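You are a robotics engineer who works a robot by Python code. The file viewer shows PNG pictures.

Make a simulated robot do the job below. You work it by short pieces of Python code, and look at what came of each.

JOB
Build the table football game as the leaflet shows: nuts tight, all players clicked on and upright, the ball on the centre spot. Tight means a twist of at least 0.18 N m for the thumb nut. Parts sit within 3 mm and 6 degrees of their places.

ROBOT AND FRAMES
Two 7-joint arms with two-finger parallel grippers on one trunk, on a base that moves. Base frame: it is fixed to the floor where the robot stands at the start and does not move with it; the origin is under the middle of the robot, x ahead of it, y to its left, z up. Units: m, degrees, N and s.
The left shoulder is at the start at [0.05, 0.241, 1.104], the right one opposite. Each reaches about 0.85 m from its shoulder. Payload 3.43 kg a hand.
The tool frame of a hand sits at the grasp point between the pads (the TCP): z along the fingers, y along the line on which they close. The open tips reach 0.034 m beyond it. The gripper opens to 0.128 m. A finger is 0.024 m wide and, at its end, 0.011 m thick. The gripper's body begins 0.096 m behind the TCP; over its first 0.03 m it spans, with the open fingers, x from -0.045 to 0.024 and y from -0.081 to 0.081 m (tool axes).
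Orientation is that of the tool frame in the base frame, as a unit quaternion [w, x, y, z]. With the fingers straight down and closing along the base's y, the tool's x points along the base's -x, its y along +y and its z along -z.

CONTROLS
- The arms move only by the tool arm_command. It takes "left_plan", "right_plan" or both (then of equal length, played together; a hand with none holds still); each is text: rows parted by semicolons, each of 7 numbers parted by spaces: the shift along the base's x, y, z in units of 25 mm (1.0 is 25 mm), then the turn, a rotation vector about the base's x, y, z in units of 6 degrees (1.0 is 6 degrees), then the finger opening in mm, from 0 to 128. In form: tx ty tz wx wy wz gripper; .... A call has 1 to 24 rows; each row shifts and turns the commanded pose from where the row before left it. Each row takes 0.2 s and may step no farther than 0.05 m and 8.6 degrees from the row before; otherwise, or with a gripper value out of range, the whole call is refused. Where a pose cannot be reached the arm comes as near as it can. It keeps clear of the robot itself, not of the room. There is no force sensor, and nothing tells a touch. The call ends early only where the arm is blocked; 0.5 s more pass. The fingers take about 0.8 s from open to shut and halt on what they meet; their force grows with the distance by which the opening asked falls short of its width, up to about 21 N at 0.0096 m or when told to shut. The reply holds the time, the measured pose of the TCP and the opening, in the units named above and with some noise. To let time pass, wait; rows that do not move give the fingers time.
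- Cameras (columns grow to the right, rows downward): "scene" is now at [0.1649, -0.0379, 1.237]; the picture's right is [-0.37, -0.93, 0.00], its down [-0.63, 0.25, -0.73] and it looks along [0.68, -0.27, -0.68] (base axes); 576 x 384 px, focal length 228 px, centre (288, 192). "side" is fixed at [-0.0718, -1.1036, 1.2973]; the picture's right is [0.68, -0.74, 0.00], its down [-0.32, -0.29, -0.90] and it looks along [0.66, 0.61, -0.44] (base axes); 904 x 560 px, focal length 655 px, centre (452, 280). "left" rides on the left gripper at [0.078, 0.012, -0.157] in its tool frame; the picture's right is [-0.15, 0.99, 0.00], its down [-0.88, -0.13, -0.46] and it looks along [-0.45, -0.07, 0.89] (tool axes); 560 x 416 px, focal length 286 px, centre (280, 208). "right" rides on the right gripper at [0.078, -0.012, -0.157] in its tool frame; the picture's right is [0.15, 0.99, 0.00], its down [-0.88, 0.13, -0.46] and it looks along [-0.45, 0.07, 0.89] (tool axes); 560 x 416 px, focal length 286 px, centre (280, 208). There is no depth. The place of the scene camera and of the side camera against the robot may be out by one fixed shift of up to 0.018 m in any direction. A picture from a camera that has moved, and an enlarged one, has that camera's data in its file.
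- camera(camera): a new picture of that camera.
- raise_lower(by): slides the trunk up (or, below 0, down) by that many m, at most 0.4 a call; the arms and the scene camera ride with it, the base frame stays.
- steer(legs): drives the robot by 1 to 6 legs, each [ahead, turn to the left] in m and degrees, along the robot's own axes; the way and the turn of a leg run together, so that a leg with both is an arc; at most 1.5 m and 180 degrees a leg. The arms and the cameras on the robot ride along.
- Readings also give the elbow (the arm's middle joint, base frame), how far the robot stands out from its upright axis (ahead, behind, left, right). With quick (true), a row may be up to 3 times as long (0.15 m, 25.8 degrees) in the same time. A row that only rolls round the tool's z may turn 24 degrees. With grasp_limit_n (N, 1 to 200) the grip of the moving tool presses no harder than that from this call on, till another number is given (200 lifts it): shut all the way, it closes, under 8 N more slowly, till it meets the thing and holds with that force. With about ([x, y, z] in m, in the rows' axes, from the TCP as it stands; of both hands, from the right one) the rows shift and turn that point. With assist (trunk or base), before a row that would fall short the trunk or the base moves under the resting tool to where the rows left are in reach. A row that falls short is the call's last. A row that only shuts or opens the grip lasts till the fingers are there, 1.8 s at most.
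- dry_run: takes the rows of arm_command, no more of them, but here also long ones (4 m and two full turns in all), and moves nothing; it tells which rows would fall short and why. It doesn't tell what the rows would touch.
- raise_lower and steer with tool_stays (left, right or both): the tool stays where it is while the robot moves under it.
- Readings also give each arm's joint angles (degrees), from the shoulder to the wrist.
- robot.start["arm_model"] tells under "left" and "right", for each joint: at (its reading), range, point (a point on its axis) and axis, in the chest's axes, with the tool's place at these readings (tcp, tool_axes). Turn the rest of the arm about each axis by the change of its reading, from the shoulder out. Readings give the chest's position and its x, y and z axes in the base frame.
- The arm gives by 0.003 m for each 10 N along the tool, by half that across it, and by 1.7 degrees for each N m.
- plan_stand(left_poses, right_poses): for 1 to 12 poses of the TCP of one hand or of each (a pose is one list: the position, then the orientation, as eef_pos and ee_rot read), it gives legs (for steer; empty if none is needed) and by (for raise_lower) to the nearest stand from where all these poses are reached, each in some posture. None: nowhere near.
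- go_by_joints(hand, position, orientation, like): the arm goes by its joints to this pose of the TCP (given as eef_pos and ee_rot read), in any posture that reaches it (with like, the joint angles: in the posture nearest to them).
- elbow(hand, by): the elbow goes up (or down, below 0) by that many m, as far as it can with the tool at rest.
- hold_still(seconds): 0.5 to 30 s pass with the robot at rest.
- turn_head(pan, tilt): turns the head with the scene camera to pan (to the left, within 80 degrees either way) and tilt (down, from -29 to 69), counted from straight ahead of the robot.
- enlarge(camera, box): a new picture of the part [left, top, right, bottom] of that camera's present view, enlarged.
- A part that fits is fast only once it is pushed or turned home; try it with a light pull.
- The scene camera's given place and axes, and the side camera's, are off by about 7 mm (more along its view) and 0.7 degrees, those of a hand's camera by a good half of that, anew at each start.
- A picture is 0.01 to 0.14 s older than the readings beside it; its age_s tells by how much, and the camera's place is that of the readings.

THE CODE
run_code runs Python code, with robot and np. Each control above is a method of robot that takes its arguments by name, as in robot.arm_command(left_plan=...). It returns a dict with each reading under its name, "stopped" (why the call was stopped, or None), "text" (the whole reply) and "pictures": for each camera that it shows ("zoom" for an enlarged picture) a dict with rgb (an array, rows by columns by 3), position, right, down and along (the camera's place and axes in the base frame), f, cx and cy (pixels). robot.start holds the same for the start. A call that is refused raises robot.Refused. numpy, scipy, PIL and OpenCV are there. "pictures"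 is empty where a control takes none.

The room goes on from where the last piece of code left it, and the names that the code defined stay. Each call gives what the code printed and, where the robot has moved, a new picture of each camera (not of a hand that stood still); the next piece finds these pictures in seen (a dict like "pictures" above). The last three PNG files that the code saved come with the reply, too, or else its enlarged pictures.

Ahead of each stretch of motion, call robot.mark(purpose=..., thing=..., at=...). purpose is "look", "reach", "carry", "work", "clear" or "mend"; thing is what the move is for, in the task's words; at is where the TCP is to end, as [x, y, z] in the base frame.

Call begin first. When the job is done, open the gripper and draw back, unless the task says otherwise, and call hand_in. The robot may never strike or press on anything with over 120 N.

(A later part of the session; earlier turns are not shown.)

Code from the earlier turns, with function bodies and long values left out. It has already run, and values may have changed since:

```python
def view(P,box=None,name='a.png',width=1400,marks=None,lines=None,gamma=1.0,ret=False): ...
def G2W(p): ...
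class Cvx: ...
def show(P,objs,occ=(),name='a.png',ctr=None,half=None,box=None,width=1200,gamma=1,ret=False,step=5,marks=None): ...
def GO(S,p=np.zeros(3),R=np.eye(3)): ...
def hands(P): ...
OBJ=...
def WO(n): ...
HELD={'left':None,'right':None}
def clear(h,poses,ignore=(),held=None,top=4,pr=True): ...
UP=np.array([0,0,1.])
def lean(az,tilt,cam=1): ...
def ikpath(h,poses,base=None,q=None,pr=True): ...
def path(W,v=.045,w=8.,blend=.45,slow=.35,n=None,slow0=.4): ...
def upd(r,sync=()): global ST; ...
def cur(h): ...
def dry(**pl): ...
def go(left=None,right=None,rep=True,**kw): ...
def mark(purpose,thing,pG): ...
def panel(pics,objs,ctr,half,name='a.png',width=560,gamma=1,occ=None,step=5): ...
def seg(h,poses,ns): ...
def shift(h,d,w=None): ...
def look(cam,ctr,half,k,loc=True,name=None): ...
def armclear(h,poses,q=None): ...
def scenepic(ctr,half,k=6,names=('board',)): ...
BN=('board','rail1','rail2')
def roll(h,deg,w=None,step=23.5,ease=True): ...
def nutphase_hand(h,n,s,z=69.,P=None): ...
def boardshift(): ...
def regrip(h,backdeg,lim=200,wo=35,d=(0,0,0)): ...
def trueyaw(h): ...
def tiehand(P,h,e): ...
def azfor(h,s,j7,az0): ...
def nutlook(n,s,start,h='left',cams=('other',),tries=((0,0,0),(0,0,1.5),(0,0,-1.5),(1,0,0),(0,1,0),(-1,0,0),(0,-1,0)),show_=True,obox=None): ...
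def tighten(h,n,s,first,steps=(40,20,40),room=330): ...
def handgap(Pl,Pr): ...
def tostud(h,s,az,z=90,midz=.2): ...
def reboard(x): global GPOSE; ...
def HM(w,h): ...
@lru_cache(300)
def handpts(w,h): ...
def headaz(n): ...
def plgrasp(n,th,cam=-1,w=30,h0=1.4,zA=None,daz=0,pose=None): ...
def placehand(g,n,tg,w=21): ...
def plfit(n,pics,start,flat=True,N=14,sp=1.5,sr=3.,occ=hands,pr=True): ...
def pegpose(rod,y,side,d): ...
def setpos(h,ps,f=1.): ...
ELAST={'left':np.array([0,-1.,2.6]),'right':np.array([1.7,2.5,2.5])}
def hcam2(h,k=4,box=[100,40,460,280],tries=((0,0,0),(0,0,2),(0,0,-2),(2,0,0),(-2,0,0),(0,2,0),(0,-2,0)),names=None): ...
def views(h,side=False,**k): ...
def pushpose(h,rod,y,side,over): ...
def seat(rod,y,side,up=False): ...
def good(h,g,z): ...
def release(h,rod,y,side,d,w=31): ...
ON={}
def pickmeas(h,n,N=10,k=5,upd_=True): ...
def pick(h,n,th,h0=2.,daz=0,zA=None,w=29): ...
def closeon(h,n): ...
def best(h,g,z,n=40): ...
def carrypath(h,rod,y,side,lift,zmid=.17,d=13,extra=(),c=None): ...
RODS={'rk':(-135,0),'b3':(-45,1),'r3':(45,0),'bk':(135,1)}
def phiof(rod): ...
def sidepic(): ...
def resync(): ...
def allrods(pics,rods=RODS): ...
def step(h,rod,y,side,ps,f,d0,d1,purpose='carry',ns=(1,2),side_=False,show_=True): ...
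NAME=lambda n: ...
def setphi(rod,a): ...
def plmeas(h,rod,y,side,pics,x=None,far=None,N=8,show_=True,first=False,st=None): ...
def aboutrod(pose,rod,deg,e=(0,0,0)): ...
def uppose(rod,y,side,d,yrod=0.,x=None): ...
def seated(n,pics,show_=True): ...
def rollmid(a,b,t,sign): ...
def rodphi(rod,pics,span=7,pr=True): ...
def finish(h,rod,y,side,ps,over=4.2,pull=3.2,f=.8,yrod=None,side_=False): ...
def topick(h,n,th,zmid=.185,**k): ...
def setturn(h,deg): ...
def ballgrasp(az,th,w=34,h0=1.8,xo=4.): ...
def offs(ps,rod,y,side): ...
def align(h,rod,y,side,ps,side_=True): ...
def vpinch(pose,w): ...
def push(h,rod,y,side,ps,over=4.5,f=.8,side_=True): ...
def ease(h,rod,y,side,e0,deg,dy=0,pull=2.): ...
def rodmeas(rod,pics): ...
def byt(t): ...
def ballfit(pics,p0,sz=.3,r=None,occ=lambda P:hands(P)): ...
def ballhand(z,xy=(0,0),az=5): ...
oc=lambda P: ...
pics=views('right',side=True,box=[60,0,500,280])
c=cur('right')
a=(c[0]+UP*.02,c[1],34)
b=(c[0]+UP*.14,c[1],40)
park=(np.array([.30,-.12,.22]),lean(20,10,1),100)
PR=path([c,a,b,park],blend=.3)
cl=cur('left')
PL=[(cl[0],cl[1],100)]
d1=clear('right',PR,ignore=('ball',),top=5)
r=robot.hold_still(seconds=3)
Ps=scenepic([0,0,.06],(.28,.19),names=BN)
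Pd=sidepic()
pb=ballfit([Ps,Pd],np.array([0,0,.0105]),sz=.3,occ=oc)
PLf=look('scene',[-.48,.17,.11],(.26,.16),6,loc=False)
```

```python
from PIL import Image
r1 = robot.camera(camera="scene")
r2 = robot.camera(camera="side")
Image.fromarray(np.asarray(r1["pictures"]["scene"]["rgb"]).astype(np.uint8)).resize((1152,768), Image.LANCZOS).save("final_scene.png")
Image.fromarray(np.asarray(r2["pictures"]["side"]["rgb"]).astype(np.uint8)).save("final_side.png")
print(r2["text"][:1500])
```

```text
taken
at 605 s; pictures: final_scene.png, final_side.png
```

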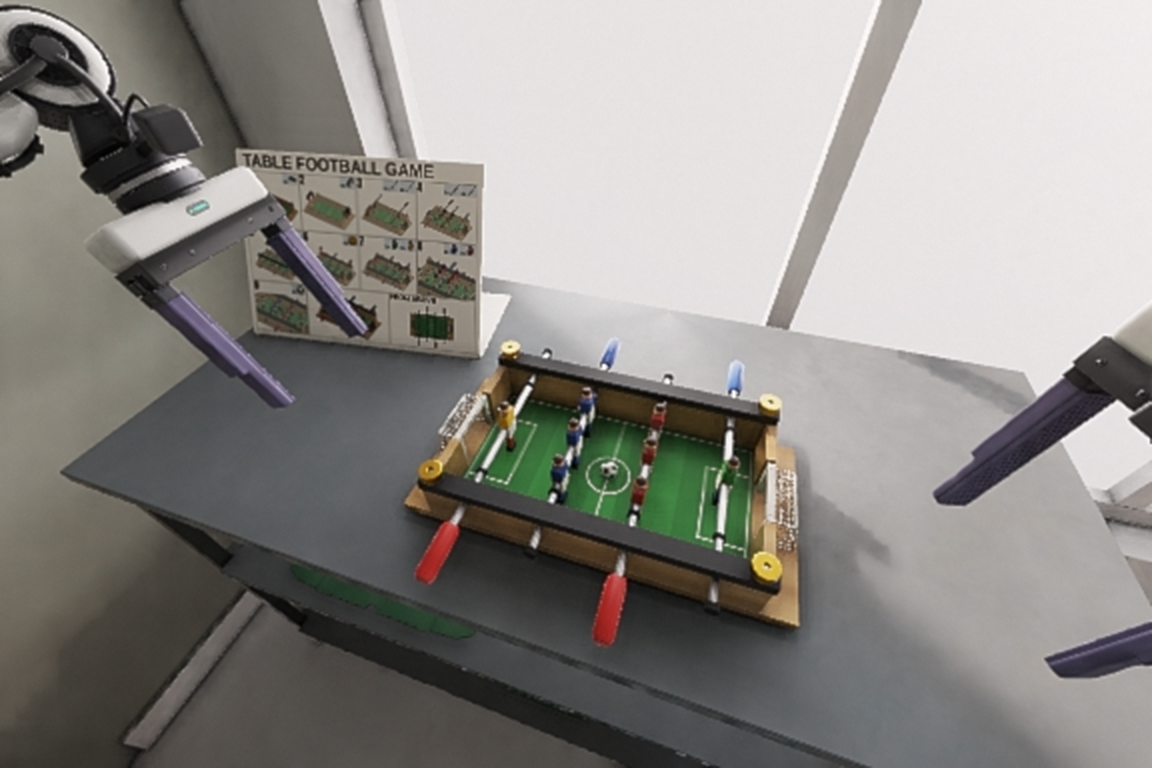

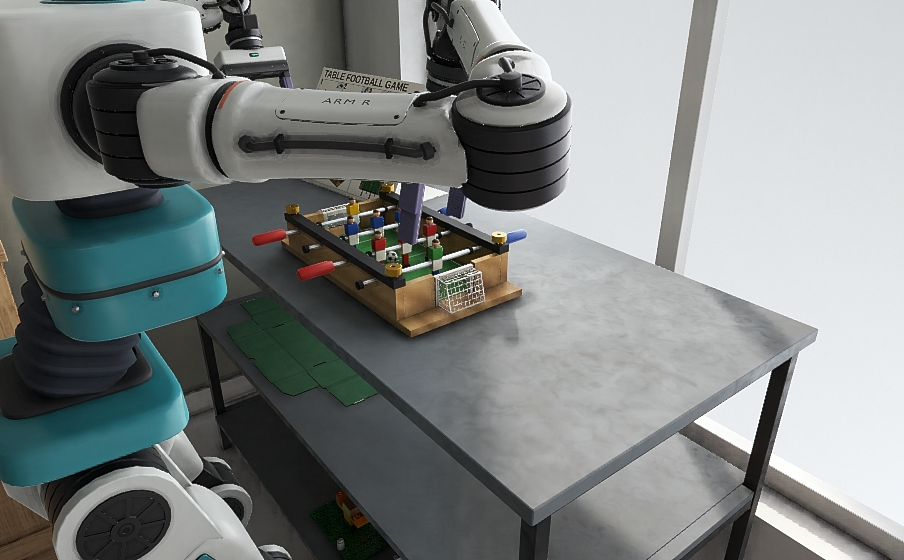

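Request:
hand_in()

```text
Handed in.
```

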